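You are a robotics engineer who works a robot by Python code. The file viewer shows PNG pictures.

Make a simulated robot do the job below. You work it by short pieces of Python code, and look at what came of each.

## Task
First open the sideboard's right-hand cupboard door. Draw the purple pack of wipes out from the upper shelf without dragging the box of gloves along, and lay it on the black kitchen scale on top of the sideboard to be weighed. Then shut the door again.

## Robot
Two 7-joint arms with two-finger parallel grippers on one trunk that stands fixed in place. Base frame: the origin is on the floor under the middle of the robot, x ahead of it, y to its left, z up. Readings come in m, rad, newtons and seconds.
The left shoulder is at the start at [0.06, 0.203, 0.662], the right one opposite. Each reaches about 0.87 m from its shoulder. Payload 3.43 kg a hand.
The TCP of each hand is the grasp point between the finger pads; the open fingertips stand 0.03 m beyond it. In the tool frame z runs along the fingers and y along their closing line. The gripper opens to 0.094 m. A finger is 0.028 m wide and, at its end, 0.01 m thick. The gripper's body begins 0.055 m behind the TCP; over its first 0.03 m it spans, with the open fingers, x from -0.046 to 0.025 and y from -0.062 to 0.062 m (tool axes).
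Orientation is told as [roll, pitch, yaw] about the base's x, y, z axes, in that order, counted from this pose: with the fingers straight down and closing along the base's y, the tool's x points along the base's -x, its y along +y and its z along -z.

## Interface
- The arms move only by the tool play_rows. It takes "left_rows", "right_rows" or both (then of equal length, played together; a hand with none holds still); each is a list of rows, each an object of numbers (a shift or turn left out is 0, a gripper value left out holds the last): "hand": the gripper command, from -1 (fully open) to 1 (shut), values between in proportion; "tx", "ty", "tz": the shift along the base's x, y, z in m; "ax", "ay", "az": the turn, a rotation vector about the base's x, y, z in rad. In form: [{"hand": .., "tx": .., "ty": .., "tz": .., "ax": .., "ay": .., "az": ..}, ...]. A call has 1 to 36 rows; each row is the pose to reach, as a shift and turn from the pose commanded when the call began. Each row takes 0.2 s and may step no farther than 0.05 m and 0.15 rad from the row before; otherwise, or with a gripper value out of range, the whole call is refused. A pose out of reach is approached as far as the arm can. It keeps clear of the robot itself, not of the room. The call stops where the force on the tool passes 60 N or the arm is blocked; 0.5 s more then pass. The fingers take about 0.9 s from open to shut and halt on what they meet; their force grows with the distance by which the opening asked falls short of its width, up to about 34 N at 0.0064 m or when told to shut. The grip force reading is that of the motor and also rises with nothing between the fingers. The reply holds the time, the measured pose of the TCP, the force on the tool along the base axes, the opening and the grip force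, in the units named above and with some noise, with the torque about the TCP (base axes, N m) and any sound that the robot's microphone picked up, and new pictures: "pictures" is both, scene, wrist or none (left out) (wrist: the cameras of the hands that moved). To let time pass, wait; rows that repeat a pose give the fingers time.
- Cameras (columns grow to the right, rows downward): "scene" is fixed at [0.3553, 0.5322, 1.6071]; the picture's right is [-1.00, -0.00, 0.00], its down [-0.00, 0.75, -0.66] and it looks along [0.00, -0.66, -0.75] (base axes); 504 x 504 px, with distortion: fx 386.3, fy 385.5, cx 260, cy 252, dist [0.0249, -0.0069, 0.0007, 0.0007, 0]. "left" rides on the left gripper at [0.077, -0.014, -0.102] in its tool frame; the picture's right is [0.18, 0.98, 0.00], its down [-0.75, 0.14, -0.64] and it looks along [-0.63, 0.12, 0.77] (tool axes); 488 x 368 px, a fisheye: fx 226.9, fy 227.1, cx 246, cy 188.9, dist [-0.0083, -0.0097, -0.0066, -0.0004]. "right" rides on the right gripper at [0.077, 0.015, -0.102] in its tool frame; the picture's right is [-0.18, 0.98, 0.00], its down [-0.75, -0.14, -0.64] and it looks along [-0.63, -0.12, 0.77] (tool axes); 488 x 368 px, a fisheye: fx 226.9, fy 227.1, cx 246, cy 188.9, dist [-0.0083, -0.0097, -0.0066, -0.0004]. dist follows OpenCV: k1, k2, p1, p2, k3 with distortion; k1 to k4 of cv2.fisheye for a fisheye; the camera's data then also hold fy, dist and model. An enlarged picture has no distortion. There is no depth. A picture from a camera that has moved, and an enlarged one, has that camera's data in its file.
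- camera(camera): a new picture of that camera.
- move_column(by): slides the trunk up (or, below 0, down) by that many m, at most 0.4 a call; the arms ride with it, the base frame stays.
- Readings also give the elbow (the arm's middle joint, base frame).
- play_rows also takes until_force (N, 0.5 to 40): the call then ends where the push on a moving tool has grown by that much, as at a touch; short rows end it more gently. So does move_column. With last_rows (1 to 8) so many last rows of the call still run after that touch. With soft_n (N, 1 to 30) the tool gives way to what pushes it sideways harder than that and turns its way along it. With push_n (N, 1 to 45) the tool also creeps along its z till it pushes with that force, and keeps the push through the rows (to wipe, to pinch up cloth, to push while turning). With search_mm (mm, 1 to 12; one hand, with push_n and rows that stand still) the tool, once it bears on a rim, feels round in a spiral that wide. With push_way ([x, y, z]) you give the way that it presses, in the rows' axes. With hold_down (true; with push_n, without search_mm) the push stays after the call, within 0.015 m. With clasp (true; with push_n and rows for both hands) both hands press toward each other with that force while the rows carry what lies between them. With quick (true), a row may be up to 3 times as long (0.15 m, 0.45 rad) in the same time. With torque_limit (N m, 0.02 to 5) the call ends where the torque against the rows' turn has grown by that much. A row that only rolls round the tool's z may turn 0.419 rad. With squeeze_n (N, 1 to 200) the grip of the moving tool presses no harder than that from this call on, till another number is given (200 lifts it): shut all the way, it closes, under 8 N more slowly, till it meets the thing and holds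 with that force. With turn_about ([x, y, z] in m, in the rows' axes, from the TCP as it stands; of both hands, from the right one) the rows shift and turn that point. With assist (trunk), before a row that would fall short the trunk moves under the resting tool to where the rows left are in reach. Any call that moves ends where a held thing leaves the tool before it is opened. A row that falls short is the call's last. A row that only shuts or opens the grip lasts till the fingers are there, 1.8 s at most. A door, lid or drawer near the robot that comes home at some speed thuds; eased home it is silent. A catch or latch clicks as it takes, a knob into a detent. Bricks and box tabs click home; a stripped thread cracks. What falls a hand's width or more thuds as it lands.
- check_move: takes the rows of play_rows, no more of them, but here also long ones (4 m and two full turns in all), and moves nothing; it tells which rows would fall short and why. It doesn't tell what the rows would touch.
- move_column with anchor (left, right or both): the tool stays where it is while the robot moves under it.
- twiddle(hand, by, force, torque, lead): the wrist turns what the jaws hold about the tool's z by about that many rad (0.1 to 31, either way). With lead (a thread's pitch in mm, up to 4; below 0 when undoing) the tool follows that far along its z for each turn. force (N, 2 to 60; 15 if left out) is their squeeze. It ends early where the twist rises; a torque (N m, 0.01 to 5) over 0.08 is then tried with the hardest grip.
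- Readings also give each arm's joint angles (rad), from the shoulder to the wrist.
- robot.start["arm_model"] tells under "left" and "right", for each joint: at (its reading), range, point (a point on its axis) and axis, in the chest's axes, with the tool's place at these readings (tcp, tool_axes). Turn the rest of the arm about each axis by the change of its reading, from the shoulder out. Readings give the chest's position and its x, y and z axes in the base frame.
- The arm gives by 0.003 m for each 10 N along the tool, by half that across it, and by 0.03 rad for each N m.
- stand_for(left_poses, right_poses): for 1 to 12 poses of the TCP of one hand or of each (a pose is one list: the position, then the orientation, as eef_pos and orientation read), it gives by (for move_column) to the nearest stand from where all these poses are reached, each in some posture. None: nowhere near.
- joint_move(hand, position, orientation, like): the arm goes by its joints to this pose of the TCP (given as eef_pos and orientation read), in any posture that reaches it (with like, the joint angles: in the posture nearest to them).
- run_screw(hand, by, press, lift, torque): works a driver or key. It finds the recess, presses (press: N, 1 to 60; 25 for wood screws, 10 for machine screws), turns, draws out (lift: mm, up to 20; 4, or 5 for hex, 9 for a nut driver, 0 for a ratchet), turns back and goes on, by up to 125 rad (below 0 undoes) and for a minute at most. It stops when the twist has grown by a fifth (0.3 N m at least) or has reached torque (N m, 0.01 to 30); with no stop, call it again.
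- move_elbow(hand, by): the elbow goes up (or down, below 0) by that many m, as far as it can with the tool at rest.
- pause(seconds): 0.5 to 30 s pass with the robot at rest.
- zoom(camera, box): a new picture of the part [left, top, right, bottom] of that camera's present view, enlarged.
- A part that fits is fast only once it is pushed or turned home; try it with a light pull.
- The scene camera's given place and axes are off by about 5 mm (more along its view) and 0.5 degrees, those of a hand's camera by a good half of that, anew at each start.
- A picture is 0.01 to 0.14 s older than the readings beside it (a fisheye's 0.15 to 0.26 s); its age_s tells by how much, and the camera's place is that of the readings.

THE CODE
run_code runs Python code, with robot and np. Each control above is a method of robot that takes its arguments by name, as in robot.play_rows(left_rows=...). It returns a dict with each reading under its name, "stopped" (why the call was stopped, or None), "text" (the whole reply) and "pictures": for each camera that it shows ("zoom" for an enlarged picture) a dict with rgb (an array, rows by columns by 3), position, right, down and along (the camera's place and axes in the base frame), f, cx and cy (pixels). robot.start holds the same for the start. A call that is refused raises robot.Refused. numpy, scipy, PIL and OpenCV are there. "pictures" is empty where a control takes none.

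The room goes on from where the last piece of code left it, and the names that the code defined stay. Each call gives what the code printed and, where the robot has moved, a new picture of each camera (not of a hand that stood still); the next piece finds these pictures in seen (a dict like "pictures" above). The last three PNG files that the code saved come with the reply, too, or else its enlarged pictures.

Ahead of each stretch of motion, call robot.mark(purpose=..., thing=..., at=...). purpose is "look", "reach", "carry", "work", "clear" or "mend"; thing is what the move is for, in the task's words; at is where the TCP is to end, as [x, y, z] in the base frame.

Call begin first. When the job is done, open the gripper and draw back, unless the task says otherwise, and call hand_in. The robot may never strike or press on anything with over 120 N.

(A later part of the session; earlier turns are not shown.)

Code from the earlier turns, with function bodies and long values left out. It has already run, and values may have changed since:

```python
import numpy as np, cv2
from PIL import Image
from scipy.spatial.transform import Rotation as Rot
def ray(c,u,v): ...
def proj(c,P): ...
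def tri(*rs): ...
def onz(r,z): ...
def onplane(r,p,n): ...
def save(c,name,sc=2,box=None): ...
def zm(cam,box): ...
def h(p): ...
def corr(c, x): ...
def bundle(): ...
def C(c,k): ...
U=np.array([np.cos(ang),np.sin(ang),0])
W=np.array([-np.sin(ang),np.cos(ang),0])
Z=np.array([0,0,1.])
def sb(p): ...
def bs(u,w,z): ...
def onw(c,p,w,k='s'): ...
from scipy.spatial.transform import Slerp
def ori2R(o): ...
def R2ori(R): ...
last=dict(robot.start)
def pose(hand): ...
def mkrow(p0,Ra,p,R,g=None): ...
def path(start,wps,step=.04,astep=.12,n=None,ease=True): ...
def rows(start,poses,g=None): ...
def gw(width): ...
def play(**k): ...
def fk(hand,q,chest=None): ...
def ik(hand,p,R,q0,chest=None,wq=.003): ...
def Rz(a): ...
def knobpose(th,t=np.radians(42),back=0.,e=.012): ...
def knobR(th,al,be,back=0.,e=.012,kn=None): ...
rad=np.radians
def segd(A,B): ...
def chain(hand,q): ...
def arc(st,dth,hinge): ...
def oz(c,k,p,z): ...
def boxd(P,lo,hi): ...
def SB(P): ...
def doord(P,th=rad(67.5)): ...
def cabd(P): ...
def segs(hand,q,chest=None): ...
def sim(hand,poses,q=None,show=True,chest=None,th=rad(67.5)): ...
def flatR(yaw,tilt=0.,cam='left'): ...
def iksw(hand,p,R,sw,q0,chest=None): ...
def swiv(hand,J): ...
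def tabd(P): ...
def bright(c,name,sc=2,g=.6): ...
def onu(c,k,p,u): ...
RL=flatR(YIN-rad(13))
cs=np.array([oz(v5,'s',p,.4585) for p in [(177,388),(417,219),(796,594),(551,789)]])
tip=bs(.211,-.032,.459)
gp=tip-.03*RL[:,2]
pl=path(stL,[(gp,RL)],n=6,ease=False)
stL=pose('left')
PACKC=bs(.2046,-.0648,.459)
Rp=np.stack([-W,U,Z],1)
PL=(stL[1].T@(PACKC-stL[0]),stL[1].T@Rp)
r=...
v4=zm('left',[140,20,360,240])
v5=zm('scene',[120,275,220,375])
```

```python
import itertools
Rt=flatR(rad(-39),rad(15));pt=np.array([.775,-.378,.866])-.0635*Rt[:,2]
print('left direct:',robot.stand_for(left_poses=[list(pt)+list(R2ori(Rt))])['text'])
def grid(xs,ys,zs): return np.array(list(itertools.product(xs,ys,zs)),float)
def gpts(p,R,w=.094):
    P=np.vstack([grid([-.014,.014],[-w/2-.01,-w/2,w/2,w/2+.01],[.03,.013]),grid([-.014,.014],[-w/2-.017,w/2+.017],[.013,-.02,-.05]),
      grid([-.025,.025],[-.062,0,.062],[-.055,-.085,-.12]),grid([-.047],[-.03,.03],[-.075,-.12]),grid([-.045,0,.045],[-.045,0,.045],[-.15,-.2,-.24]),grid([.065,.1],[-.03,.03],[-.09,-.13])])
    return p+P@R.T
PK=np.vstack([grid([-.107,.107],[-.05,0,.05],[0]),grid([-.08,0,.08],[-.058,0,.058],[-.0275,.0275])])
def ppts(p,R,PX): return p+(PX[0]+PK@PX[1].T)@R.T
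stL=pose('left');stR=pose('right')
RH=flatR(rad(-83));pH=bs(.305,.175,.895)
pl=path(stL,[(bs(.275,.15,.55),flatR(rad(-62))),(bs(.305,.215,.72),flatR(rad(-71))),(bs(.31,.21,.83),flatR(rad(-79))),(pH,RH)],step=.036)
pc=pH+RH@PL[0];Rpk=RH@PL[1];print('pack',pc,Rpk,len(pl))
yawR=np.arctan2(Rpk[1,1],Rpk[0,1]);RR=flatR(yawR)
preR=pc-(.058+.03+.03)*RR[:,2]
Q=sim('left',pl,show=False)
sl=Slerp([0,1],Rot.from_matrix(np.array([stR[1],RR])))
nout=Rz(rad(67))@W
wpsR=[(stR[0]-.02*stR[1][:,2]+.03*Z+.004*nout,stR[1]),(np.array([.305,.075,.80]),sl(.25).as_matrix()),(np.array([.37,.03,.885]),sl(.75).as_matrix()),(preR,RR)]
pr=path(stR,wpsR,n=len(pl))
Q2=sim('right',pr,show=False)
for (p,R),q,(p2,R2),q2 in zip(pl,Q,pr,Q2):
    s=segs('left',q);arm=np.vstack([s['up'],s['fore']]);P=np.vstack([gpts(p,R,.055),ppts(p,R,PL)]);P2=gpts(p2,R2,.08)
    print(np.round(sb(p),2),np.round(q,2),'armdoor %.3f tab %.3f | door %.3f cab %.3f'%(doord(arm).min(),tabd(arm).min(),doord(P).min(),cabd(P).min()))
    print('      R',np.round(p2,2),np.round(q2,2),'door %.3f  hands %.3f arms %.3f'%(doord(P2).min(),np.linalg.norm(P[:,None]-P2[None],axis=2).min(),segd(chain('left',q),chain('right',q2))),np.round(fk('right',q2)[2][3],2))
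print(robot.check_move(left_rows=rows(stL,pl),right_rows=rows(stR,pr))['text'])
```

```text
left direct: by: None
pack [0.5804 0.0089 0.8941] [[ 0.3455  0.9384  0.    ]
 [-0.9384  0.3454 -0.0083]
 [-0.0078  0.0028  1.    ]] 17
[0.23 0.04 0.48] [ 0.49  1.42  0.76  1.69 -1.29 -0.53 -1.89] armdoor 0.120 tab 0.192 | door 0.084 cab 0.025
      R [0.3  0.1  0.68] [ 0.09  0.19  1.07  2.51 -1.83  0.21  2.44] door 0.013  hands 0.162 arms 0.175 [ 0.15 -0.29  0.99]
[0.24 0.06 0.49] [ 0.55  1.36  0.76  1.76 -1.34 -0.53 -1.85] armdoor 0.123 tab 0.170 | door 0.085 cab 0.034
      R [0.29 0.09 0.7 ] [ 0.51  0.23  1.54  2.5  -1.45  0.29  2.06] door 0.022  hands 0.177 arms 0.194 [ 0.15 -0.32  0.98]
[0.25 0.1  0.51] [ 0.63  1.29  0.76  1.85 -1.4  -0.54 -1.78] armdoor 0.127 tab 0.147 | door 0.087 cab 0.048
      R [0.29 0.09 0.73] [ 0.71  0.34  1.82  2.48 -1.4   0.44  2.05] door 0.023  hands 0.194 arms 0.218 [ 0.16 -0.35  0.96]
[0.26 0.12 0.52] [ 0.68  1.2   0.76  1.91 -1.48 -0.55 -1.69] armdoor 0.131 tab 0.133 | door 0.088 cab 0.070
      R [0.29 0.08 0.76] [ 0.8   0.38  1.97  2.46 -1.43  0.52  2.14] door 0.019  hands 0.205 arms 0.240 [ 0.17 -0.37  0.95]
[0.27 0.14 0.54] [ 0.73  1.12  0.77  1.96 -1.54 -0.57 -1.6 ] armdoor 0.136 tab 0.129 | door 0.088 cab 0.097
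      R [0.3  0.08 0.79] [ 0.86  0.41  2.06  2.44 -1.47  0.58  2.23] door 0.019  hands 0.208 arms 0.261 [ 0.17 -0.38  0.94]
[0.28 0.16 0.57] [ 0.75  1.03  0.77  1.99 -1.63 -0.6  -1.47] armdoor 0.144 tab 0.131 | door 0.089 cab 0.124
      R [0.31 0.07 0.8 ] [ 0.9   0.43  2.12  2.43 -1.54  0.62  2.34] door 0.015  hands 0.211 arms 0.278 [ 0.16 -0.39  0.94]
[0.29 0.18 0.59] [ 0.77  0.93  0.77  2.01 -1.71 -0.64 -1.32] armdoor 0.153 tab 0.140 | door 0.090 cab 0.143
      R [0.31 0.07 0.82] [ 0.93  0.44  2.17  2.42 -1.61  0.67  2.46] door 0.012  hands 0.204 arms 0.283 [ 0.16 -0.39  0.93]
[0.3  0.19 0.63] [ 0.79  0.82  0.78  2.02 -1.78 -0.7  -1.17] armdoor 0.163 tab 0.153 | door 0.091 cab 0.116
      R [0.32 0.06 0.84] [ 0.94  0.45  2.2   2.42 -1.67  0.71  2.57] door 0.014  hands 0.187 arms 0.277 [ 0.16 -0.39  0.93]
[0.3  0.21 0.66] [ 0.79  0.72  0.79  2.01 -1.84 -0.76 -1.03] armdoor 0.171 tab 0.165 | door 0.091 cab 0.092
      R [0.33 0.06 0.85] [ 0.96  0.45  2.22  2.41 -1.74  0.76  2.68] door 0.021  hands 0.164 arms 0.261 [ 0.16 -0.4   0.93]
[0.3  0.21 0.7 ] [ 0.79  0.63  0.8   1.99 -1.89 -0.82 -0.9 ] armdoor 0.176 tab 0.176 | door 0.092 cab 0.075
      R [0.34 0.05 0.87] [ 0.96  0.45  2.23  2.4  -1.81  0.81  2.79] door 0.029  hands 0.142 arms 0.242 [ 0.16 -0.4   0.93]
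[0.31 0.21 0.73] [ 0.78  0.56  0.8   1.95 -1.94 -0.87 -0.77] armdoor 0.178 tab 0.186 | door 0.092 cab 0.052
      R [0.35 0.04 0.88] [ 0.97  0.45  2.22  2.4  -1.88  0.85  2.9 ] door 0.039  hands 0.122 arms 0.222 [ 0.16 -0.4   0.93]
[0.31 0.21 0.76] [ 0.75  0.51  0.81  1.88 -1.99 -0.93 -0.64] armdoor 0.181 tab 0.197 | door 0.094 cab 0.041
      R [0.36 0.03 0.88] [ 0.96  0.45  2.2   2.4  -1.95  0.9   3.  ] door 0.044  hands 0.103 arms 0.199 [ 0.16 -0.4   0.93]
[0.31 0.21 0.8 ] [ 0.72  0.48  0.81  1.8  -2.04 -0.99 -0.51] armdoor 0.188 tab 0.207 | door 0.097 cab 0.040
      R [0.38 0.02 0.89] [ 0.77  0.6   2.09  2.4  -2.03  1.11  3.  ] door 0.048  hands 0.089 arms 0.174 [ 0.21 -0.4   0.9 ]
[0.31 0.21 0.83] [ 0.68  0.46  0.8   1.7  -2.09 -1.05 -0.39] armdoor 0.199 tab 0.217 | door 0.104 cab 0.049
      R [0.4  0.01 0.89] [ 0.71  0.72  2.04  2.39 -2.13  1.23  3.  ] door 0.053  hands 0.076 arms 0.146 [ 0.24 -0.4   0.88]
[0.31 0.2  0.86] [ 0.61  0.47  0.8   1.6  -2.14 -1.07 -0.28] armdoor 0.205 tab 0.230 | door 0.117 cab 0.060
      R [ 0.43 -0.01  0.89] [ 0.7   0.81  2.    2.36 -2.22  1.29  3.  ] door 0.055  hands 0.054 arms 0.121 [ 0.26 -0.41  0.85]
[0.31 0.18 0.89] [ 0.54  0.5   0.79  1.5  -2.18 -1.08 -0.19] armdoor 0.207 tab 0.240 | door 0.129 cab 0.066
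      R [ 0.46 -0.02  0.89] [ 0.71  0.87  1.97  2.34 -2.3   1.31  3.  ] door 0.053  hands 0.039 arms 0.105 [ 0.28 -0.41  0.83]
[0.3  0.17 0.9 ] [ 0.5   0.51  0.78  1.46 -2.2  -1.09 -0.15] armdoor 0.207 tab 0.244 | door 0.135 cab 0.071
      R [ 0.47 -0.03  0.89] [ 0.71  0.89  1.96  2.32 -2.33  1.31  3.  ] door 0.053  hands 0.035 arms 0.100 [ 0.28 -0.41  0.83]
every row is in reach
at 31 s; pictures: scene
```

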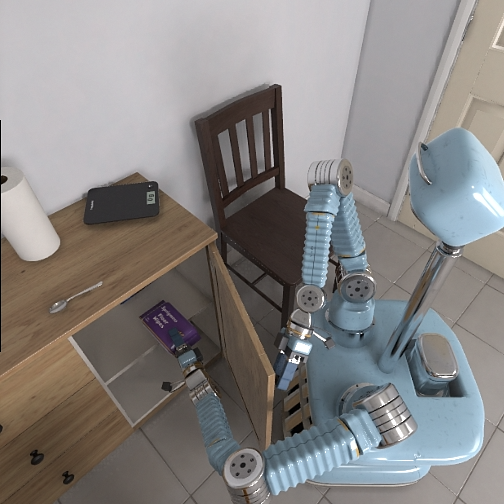

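```python
wpsR=[(stR[0]-.02*stR[1][:,2]+.03*Z+.004*nout,stR[1]),(np.array([.285,.08,.80]),sl(.15).as_matrix()),(np.array([.33,.05,.885]),sl(.6).as_matrix()),(preR,RR)]
pr=path(stR,wpsR,n=len(pl))
Q2=sim('right',pr,show=False)
for (p,R),q,(p2,R2),q2 in zip(pl,Q,pr,Q2):
    P=np.vstack([gpts(p,R,.055),ppts(p,R,PL)]);P2=gpts(p2,R2,.08)
    print('R',np.round(p2,2),np.round(q2,2),'door %.3f  hands %.3f arms %.3f'%(doord(P2).min(),np.linalg.norm(P[:,None]-P2[None],axis=2).min(),segd(chain('left',q),chain('right',q2))),np.round(fk('right',q2)[2][3],2))
SCC=np.array([.787,-.379,.819])
Rs=flatR(rad(10),rad(18));Rs2=flatR(rad(10),rad(40))
on=[(pc-.05*RR[:,2],RR),(SCC+.07*Z-.05*Rs[:,2],Rs),(SCC+.043*Z-.05*Rs[:,2],Rs),(SCC+np.array([-.06,-.01,.065]),Rs2)]
Q3=sim('right',path((preR,RR),on,n=12),q=Q2[-1])
print(robot.check_move(left_rows=rows(stL,pl+[pl[-1]]*4),right_rows=rows(stR,pr+on))['text'])
```

```text
R [0.3  0.1  0.68] [ 0.09  0.19  1.07  2.51 -1.84  0.21  2.44] door 0.013  hands 0.162 arms 0.175 [ 0.15 -0.29  0.99]
R [0.29 0.09 0.7 ] [ 0.52  0.24  1.55  2.5  -1.45  0.3   2.06] door 0.022  hands 0.177 arms 0.195 [ 0.15 -0.32  0.97]
R [0.29 0.09 0.74] [ 0.7   0.37  1.85  2.46 -1.36  0.49  2.  ] door 0.026  hands 0.199 arms 0.217 [ 0.17 -0.36  0.95]
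R [0.29 0.08 0.77] [ 0.78  0.43  2.01  2.42 -1.31  0.6   2.02] door 0.029  hands 0.220 arms 0.239 [ 0.18 -0.37  0.94]
R [0.29 0.08 0.8 ] [ 0.82  0.45  2.11  2.39 -1.32  0.67  2.07] door 0.032  hands 0.229 arms 0.256 [ 0.17 -0.38  0.94]
R [0.29 0.08 0.82] [ 0.87  0.46  2.19  2.38 -1.38  0.7   2.2 ] door 0.033  hands 0.233 arms 0.271 [ 0.17 -0.39  0.93]
R [0.29 0.07 0.84] [ 0.9   0.46  2.25  2.37 -1.44  0.74  2.32] door 0.034  hands 0.230 arms 0.286 [ 0.16 -0.39  0.93]
R [0.3  0.07 0.86] [ 0.93  0.45  2.28  2.37 -1.51  0.77  2.43] door 0.041  hands 0.216 arms 0.297 [ 0.16 -0.39  0.93]
R [0.31 0.06 0.87] [ 0.95  0.45  2.3   2.36 -1.59  0.79  2.55] door 0.046  hands 0.191 arms 0.286 [ 0.16 -0.39  0.93]
R [0.32 0.06 0.88] [ 0.97  0.44  2.3   2.36 -1.68  0.82  2.68] door 0.049  hands 0.165 arms 0.264 [ 0.15 -0.39  0.93]
R [0.33 0.05 0.89] [ 0.98  0.44  2.29  2.38 -1.77  0.86  2.82] door 0.051  hands 0.139 arms 0.240 [ 0.15 -0.39  0.94]
R [0.35 0.04 0.89] [ 0.99  0.44  2.27  2.39 -1.88  0.89  2.94] door 0.051  hands 0.115 arms 0.213 [ 0.15 -0.4   0.93]
R [0.37 0.02 0.89] [ 0.87  0.53  2.15  2.39 -1.98  1.02  3.  ] door 0.052  hands 0.096 arms 0.182 [ 0.19 -0.4   0.92]
R [0.4  0.01 0.89] [ 0.76  0.68  2.06  2.38 -2.1   1.17  3.  ] door 0.055  hands 0.079 arms 0.150 [ 0.23 -0.41  0.89]
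R [ 0.43 -0.01  0.89] [ 0.72  0.79  2.01  2.36 -2.21  1.26  3.  ] door 0.056  hands 0.056 arms 0.122 [ 0.26 -0.41  0.86]
R [ 0.46 -0.02  0.89] [ 0.71  0.86  1.97  2.34 -2.3   1.3   3.  ] door 0.053  hands 0.039 arms 0.106 [ 0.27 -0.41  0.84]
R [ 0.47 -0.03  0.89] [ 0.71  0.89  1.96  2.32 -2.33  1.31  3.  ] door 0.053  hands 0.035 arms 0.100 [ 0.28 -0.41  0.83]
[0.184 0.165 0.894] [ 0.66  0.91  1.88  2.25 -2.38  1.28  2.99] 0.0 elb [ 0.29 -0.4   0.83] door {'up': 0.249, 'fore': 0.161, 'hand': 0.115, 'cam': 0.13} cab 0.192
[0.223 0.144 0.894] [ 0.58  0.94  1.78  2.13 -2.44  1.21  2.95] 0.0 elb [ 0.31 -0.39  0.82] door {'up': 0.225, 'fore': 0.134, 'hand': 0.115, 'cam': 0.13} cab 0.165
[0.237 0.095 0.895] [ 0.61  0.96  1.75  2.01 -2.39  1.12  2.86] 0.0 elb [ 0.31 -0.39  0.81] door {'up': 0.227, 'fore': 0.129, 'hand': 0.123, 'cam': 0.143} cab 0.146
[0.226 0.023 0.896] [ 0.72  0.96  1.78  1.88 -2.28  0.99  2.7 ] 0.0 elb [ 0.29 -0.42  0.8 ] door {'up': 0.252, 'fore': 0.13, 'hand': 0.133, 'cam': 0.157} cab 0.113
[ 0.198 -0.061  0.899] [ 0.83  0.97  1.81  1.73 -2.11  0.86  2.46] 0.0 elb [ 0.28 -0.44  0.79] door {'up': 0.279, 'fore': 0.136, 'hand': 0.143, 'cam': 0.168} cab 0.106
[ 0.162 -0.144  0.901] [ 0.88  1.    1.85  1.52 -1.9   0.82  2.13] 0.0 elb [ 0.27 -0.45  0.78] door {'up': 0.292, 'fore': 0.149, 'hand': 0.158, 'cam': 0.175} cab 0.111
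[ 0.128 -0.214  0.903] [ 0.86  1.04  1.89  1.28 -1.74  0.85  1.82] 0.0 elb [ 0.28 -0.45  0.77] door {'up': 0.285, 'fore': 0.179, 'hand': 0.199, 'cam': 0.186} cab 0.116
[ 0.105 -0.259  0.904] [ 0.81  1.04  1.9   1.07 -1.65  0.92  1.62] 0.0 elb [ 0.29 -0.44  0.77] door {'up': 0.27, 'fore': 0.197, 'hand': 0.235, 'cam': 0.207} cab 0.119
[ 0.099 -0.269  0.882] [ 0.83  1.06  1.89  1.08 -1.66  0.92  1.62] 0.0 elb [ 0.29 -0.44  0.77] door {'up': 0.274, 'fore': 0.196, 'hand': 0.23, 'cam': 0.197} cab 0.099
[ 0.097 -0.267  0.878] [ 0.72  1.    1.85  0.91 -1.61  1.11  1.54] 0.0 elb [ 0.3  -0.42  0.79] door {'up': 0.249, 'fore': 0.195, 'hand': 0.244, 'cam': 0.21} cab 0.104
[ 0.092 -0.263  0.881] [ 0.58  0.96  1.8   0.69 -1.59  1.29  1.44] 0.0 elb [ 0.31 -0.39  0.81] door {'up': 0.221, 'fore': 0.189, 'hand': 0.255, 'cam': 0.224} cab 0.114
[ 0.089 -0.261  0.884] [ 0.47  0.93  1.76  0.52 -1.6   1.37  1.36] 0.0 elb [ 0.32 -0.36  0.83] door {'up': 0.205, 'fore': 0.183, 'hand': 0.259, 'cam': 0.231} cab 0.119
every row is in reach
at 31 s; pictures: scene
```

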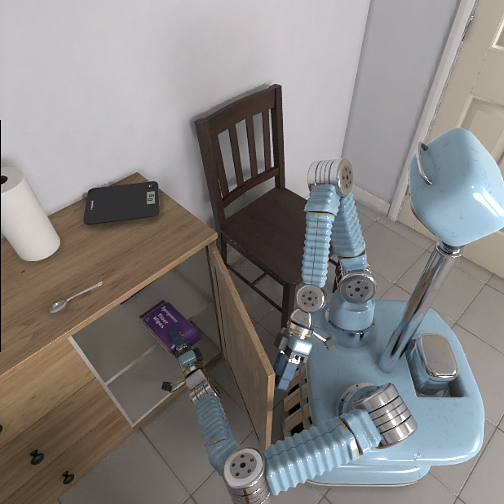

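```python
pl=path(stL,[(bs(.275,.15,.55),flatR(rad(-62))),(bs(.305,.215,.72),flatR(rad(-71))),(bs(.31,.21,.83),flatR(rad(-79))),(pH,RH)],n=20)
prr=[stR]*3+pr
print(min(np.linalg.norm(np.vstack([gpts(*a,.055),ppts(*a,PL)])[:,None]-gpts(*b,.08)[None],axis=2).min() for a,b in zip(pl,prr)))
robot.mark(purpose='carry',thing='purple pack of wipes',at=pH.tolist())
r=play(left_rows=rows(stL,pl),right_rows=rows(stR,prr,gw(.082)))
print(pH,preR,R2ori(RR))
```

```text
0.0352962267831885
clock: 36.6
left_eef_pos: [0.5714, 0.0727, 0.8949]
left_orientation: [1.58, 0.007, -3.012]
left_ft_force: [-0.1, 0.1, -4.0]
left_ft_torque: [0.26, 0.05, 0.02]
left_width: 0.0549
left_grasp_force: 26.5
left_joint angles: [0.529, 0.515, 0.817, 1.457, -2.208, -1.073, -0.15]
left_elbow: [0.2375, 0.37, 0.9046]
right_eef_pos: [0.4692, -0.0316, 0.8946]
right_orientation: [1.571, -0.01, -1.218]
right_ft_force: [0.0, -1.2, 0.3]
right_ft_torque: [0.01, 0.01, 0.03]
right_width: 0.0825
right_grasp_force: 0.1
right_joint angles: [0.368, -0.192, 0.953, 2.316, 0.449, -0.522, 1.025]
right_elbow: [0.0293, -0.2769, 0.9987]
left joints allow a turn about the tool's z of: [3.142, -3.142]
right joints allow a turn about the tool's z of: [2.094, -2.967]
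trunk travel left (down, up): [-0.217, 0.033]
chest position: [0.0018, 0.0005, 0.6622]
chest axes: [[1.0, 0.0, -0.0023], [0.0, 1.0, -0.0005], [0.0023, 0.0005, 1.0]]
[0.5708 0.0717 0.895 ] [ 0.4697 -0.0318  0.8941] [ 1.5708  0.     -1.2181]
at 37 s; pictures: scene, right, left
```

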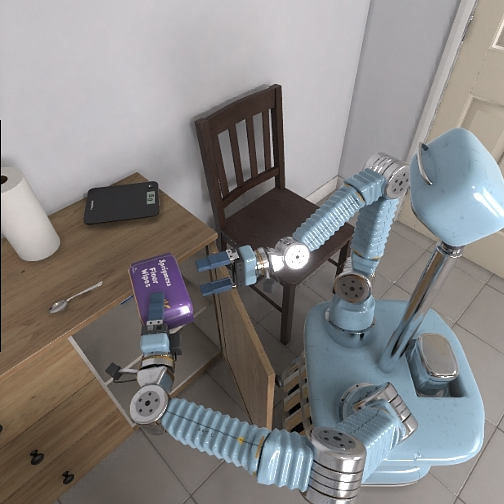

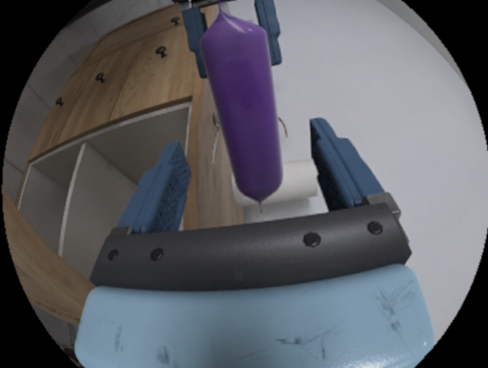

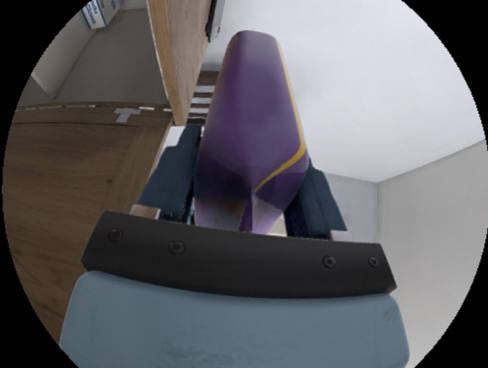

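```python
def overlay(c,k,P,name,sc=2,g=.8):
    im=(255*(c['rgb']/255.)**g).astype(np.uint8);im=cv2.resize(im,None,fx=sc,fy=sc,interpolation=cv2.INTER_CUBIC)
    for u,v in proj(C(c,k),P):
        if abs(u)<3000 and abs(v)<3000: cv2.circle(im,(int((u+.5)*sc),int((v+.5)*sc)),3,(0,255,0),-1)
    Image.fromarray(im).save(name)
u1=zm('scene',[115,235,225,345]);u2=zm('right',[120,0,360,240])
P=ppts(*pose('left'),PL)
overlay(u1,'s',P[:6],'a.png');overlay(u2,'r',P[:6],'b.png')
print(proj(C(u1,'s'),P[:6])*2+1)
```

```text
[[719.3719 793.9677]
 [506.3051 858.7166]
 [286.7827 925.4272]
 [526.5856 152.1265]
 [341.0658 199.5242]
 [150.7273 248.153 ]]
at 37 s; pictures: a.png, b.png
```

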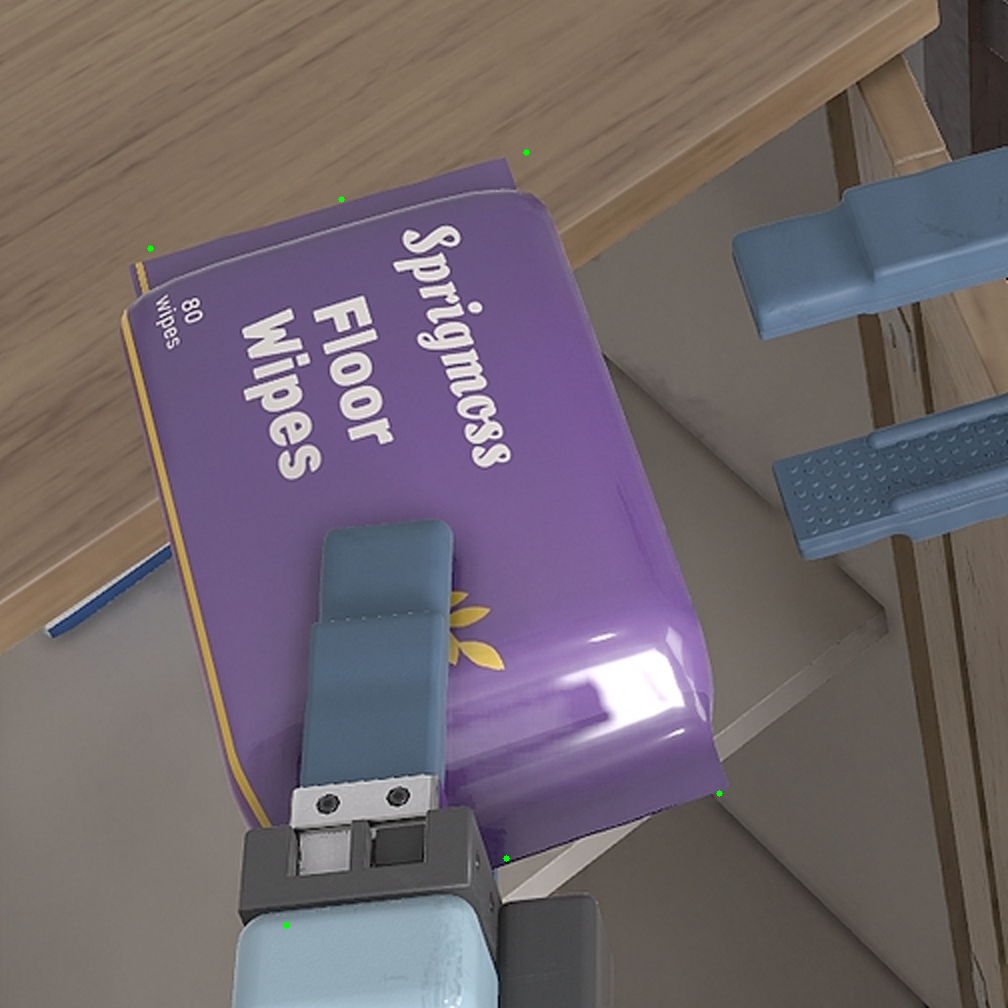

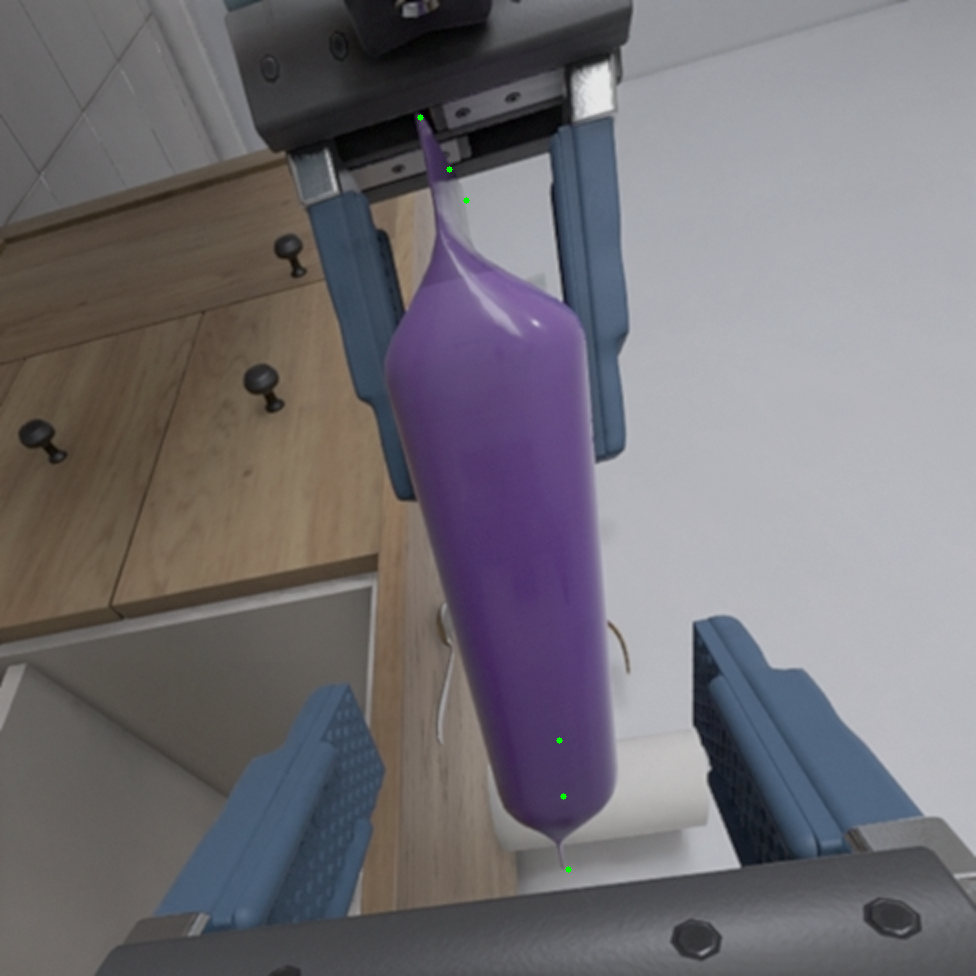

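```python
a,e=tri(ray(C(u1,'s'),*h((506,158))),ray(C(u2,'r'),*h((563,868))));print(a,e)
b,e=tri(ray(C(u1,'s'),*h((729,787))),ray(C(u2,'r'),*h((418,118))));print(b,e)
c=onz(ray(C(u1,'s'),*h((130,263))),.894);print(c)
ax=(a-b);ax[2]=0;ax/=np.linalg.norm(ax);ay=np.cross(Z,ax)
pc=(b+c)/2;pc[2]=.8945;print(pc,(a+b)/2+.05*ay,np.degrees(np.arctan2(ay[1],ay[0])))
RR=flatR(np.arctan2(ay[1],ay[0]))
gR=pc-.045*RR[:,2]+.001*ax
stR=pose('right')
print('finger gap',np.linalg.norm(gpts(*pose('left'),.055)[:,None]-gpts(gR,RR,.055)[None],axis=2).min())
prr=path(stR,[(gR,RR)],n=6)
ck=robot.check_move(right_rows=rows(stR,prr));print(ck['text'])
if 'short' not in ck['text']:
    robot.mark(purpose='reach',thing='purple pack of wipes',at=gR.tolist())
    r=play(right_rows=rows(stR,prr))
    print(gR)
    if r['stopped'] is None and np.linalg.norm(pose('right')[0]-gR)<.004:
        r=play(right_rows=[{'hand':1}],squeeze_n=28)
u1=zm('scene',[115,235,225,345]);u2=zm('right',[120,0,360,240]);bright(u1,'a.png',g=.9);bright(u2,'b.png',g=.8)
```

```text
[ 0.5782 -0.1092  0.8916] [0.0009, 0.0009]
[0.4947 0.0908 0.8939] [0.0001, 0.0001]
[ 0.6707 -0.0683  0.894 ]
[0.5827 0.0113 0.8945] [0.5826 0.0101 0.8928] 22.656285078235786
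finger gap 0.023463398622330125
every row is in reach
clock: 38.4
left_eef_pos: [0.5713, 0.0728, 0.8948]
left_orientation: [1.58, 0.007, -3.012]
left_ft_force: [-0.4, 0.4, -4.5]
left_ft_torque: [0.27, 0.07, -0.04]
left_width: 0.0549
left_grasp_force: 27.3
left_joint angles: [0.529, 0.513, 0.819, 1.459, -2.208, -1.073, -0.15]
left_elbow: [0.2375, 0.37, 0.9046]
right_eef_pos: [0.5423, -0.0069, 0.8932]
right_orientation: [1.568, -0.001, -1.178]
right_ft_force: [0.1, 0.1, -0.8]
right_ft_torque: [-0.01, 0.02, 0.01]
right_width: 0.0825
right_grasp_force: 0.0
right_joint angles: [0.349, 0.175, 1.016, 2.105, 0.553, -0.607, 0.661]
right_elbow: [0.1457, -0.3165, 0.9777]
right joints allow a turn about the tool's z of: [4.363, -3.84]
trunk travel left (down, up): [-0.217, 0.033]
chest position: [0.002, 0.0005, 0.6622]
chest axes: [[1.0, 0.0, -0.0026], [0.0, 1.0, -0.0004], [0.0026, 0.0004, 1.0]]
[ 0.5416 -0.007   0.8945]
clock: 39.7
left_eef_pos: [0.5719, 0.0738, 0.8939]
left_orientation: [1.575, 0.008, -3.014]
left_ft_force: [0.0, 1.2, -6.8]
left_mean force: [0.06, 0.5, -5.26]
left_ft_torque: [0.37, -0.03, -0.03]
left_width: 0.0549
left_grasp_force: 27.1
left_joint angles: [0.529, 0.515, 0.817, 1.457, -2.211, -1.075, -0.15]
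left_elbow: [0.2375, 0.37, 0.9046]
right_eef_pos: [0.5427, -0.0068, 0.8932]
right_orientation: [1.569, 0.002, -1.177]
right_ft_force: [-0.6, -1.1, 2.4]
right_mean force: [-0.08, -0.39, 0.76]
right_ft_torque: [0.07, 0.01, 0.02]
right_width: 0.052
right_grasp_force: 26.3
right_joint angles: [0.351, 0.176, 1.016, 2.103, 0.545, -0.604, 0.668]
right_elbow: [0.1446, -0.3159, 0.978]
right joints allow a turn about the tool's z of: [4.363, -3.84]
trunk travel left (down, up): [-0.217, 0.033]
chest position: [0.0021, 0.0005, 0.6622]
chest axes: [[1.0, 0.0, -0.0027], [0.0, 1.0, -0.0005], [0.0027, 0.0005, 1.0]]
at 40 s; pictures: scene, right, a.png, b.png
```

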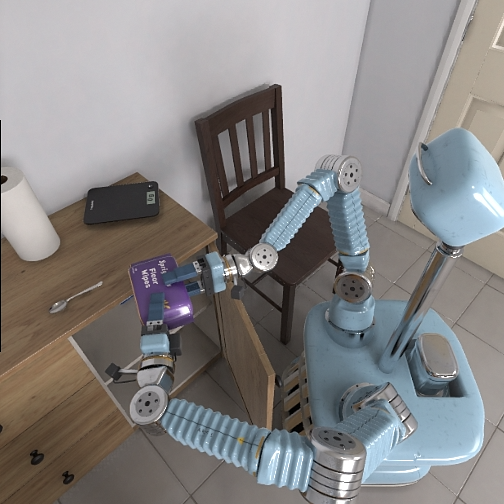

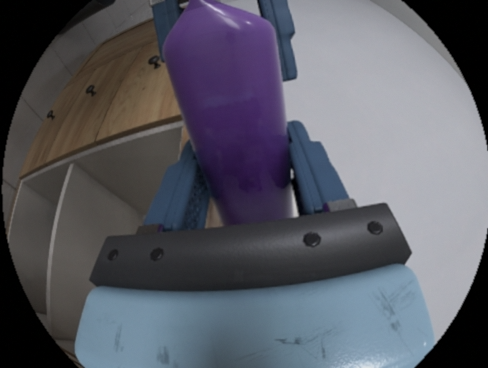

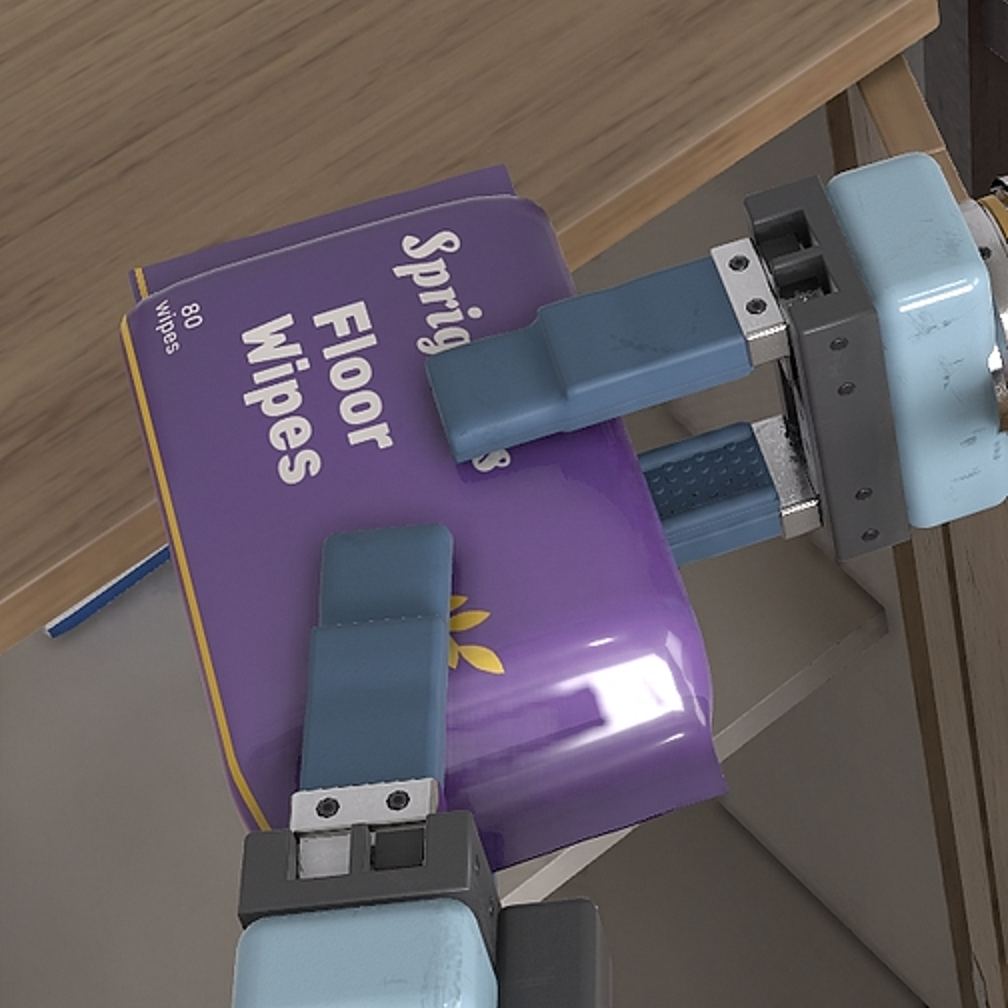

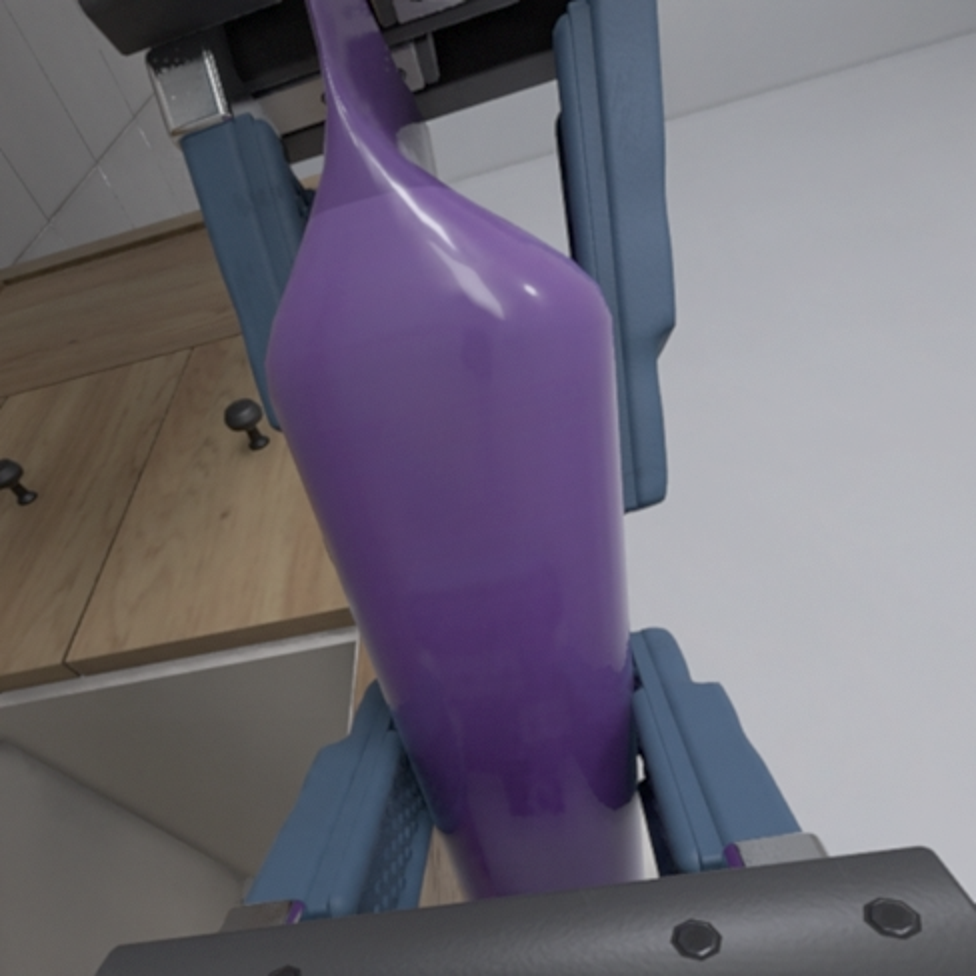

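```python
robot.mark(purpose='clear',thing='purple pack of wipes',at=(pose('left')[0]-.10*pose('left')[1][:,2]).tolist())
r=play(left_rows=[{'hand':-1}])
stR=pose('right')
pc=pc+np.array([.0005,.001,-.0013])
PR=(stR[1].T@(pc-stR[0]),stR[1].T@np.stack([ax,ay,Z],1));print(PR)
u1=zm('scene',[115,235,225,345]);u2=zm('right',[120,0,360,240]);P=ppts(*stR,PR)
overlay(u1,'s',P[:6],'a.png');bright(u2,'b.png',g=.8)
```

```text
clock: 41.1
left_eef_pos: [0.5711, 0.0724, 0.8946]
left_orientation: [1.579, 0.007, -3.014]
left_ft_force: [-0.2, -0.1, 0.2]
left_mean force: [0.23, 0.11, -0.96]
left_ft_torque: [0.01, 0.01, -0.01]
left_width: 0.094
left_grasp_force: 0.0
left_joint angles: [0.527, 0.513, 0.817, 1.459, -2.21, -1.073, -0.15]
left_elbow: [0.2371, 0.3694, 0.907]
right_eef_pos: [0.5424, -0.0064, 0.8926]
right_orientation: [1.561, -0.001, -1.176]
right_ft_force: [-0.4, 0.3, 1.2]
right_mean force: [0.02, -0.21, 0.12]
right_ft_torque: [-0.07, 0.21, 0.01]
right_width: 0.0518
right_grasp_force: 26.4
right_joint angles: [0.349, 0.176, 1.012, 2.103, 0.553, -0.6, 0.66]
right_elbow: [0.1446, -0.3159, 0.978]
left joints allow a turn about the tool's z of: [3.142, -3.142]
trunk travel left (down, up): [-0.217, 0.033]
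chest position: [0.0021, 0.0005, 0.6622]
chest axes: [[1.0, 0.0, -0.0027], [0.0, 1.0, -0.0004], [0.0027, 0.0004, 1.0]]
(array([0.0015, 0.001 , 0.0448]), array([[-1.    ,  0.0006, -0.001 ],
       [-0.001 ,  0.0098,  1.    ],
       [ 0.0006,  1.    , -0.0098]]))
at 41 s; pictures: scene, left, a.png, b.png
```

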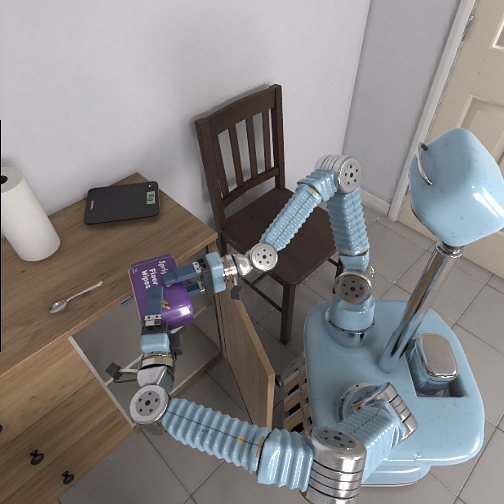

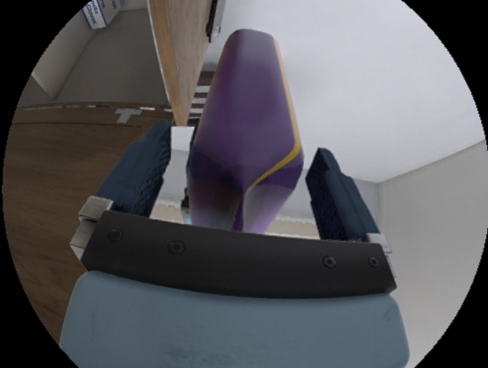

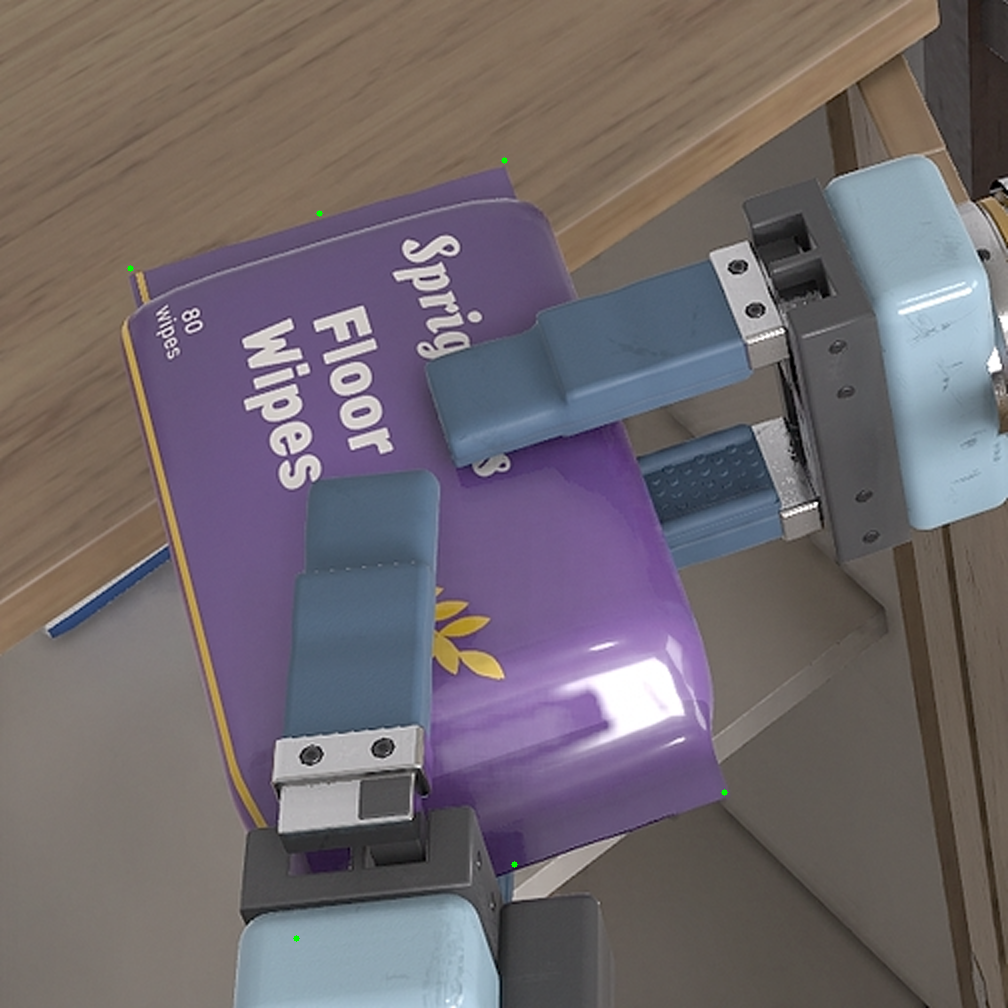

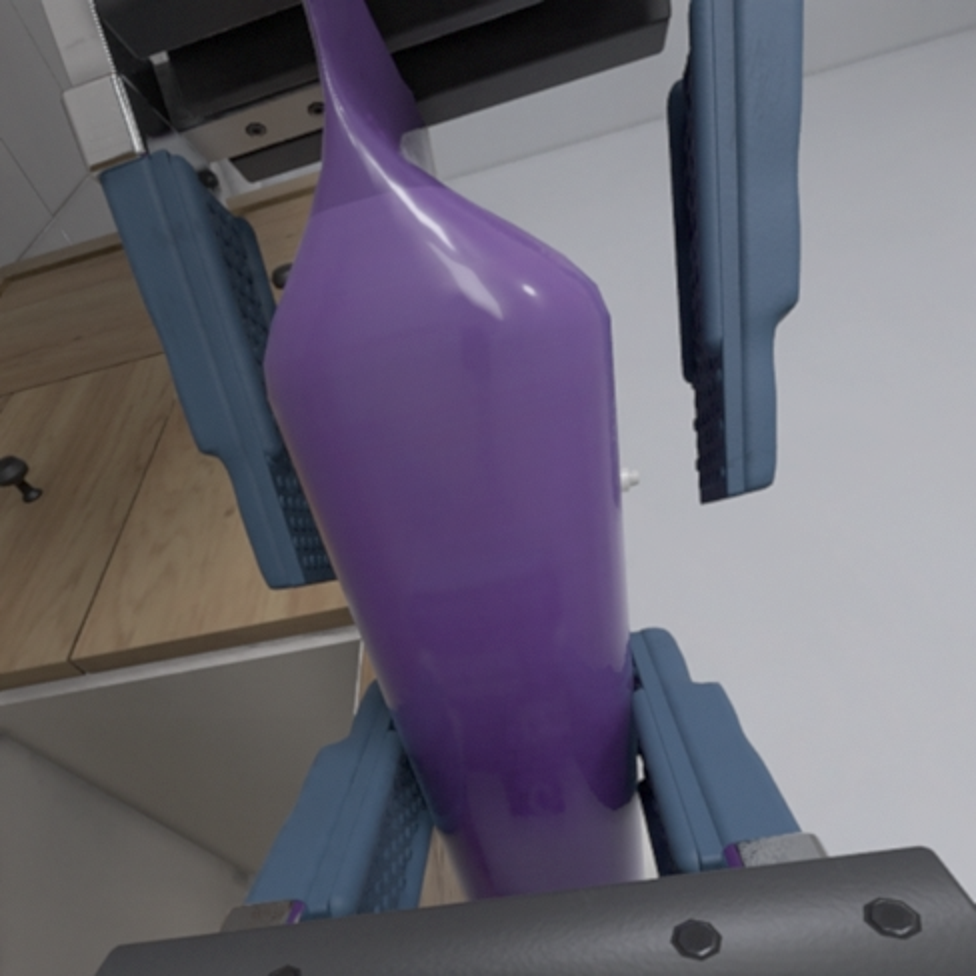

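```python
r=robot.pause(seconds=.5);last.update(r);print({k:v for k,v in r.items() if 'force' in k or 'torque' in k or 'width' in k})
z3=zm('scene',[70,150,170,250]);save(z3,'a.png')
u3=zm('left',[150,0,270,120]);bright(u3,'b.png')
```

```text
{'left_ft_force': [0.0, -0.8, -0.2], 'left_mean force': [0.18, 0.04, -0.01], 'left_ft_torque': [-0.01, 0.0, 0.0], 'left_width': 0.094, 'left_grasp_force': 0.0, 'right_ft_force': [0.2, 0.9, -0.4], 'right_mean force': [-0.16, 0.01, -0.28], 'right_ft_torque': [-0.07, 0.19, 0.01], 'right_width': 0.0518, 'right_grasp_force': 26.0}
at 42 s; pictures: scene, a.png, b.png
```

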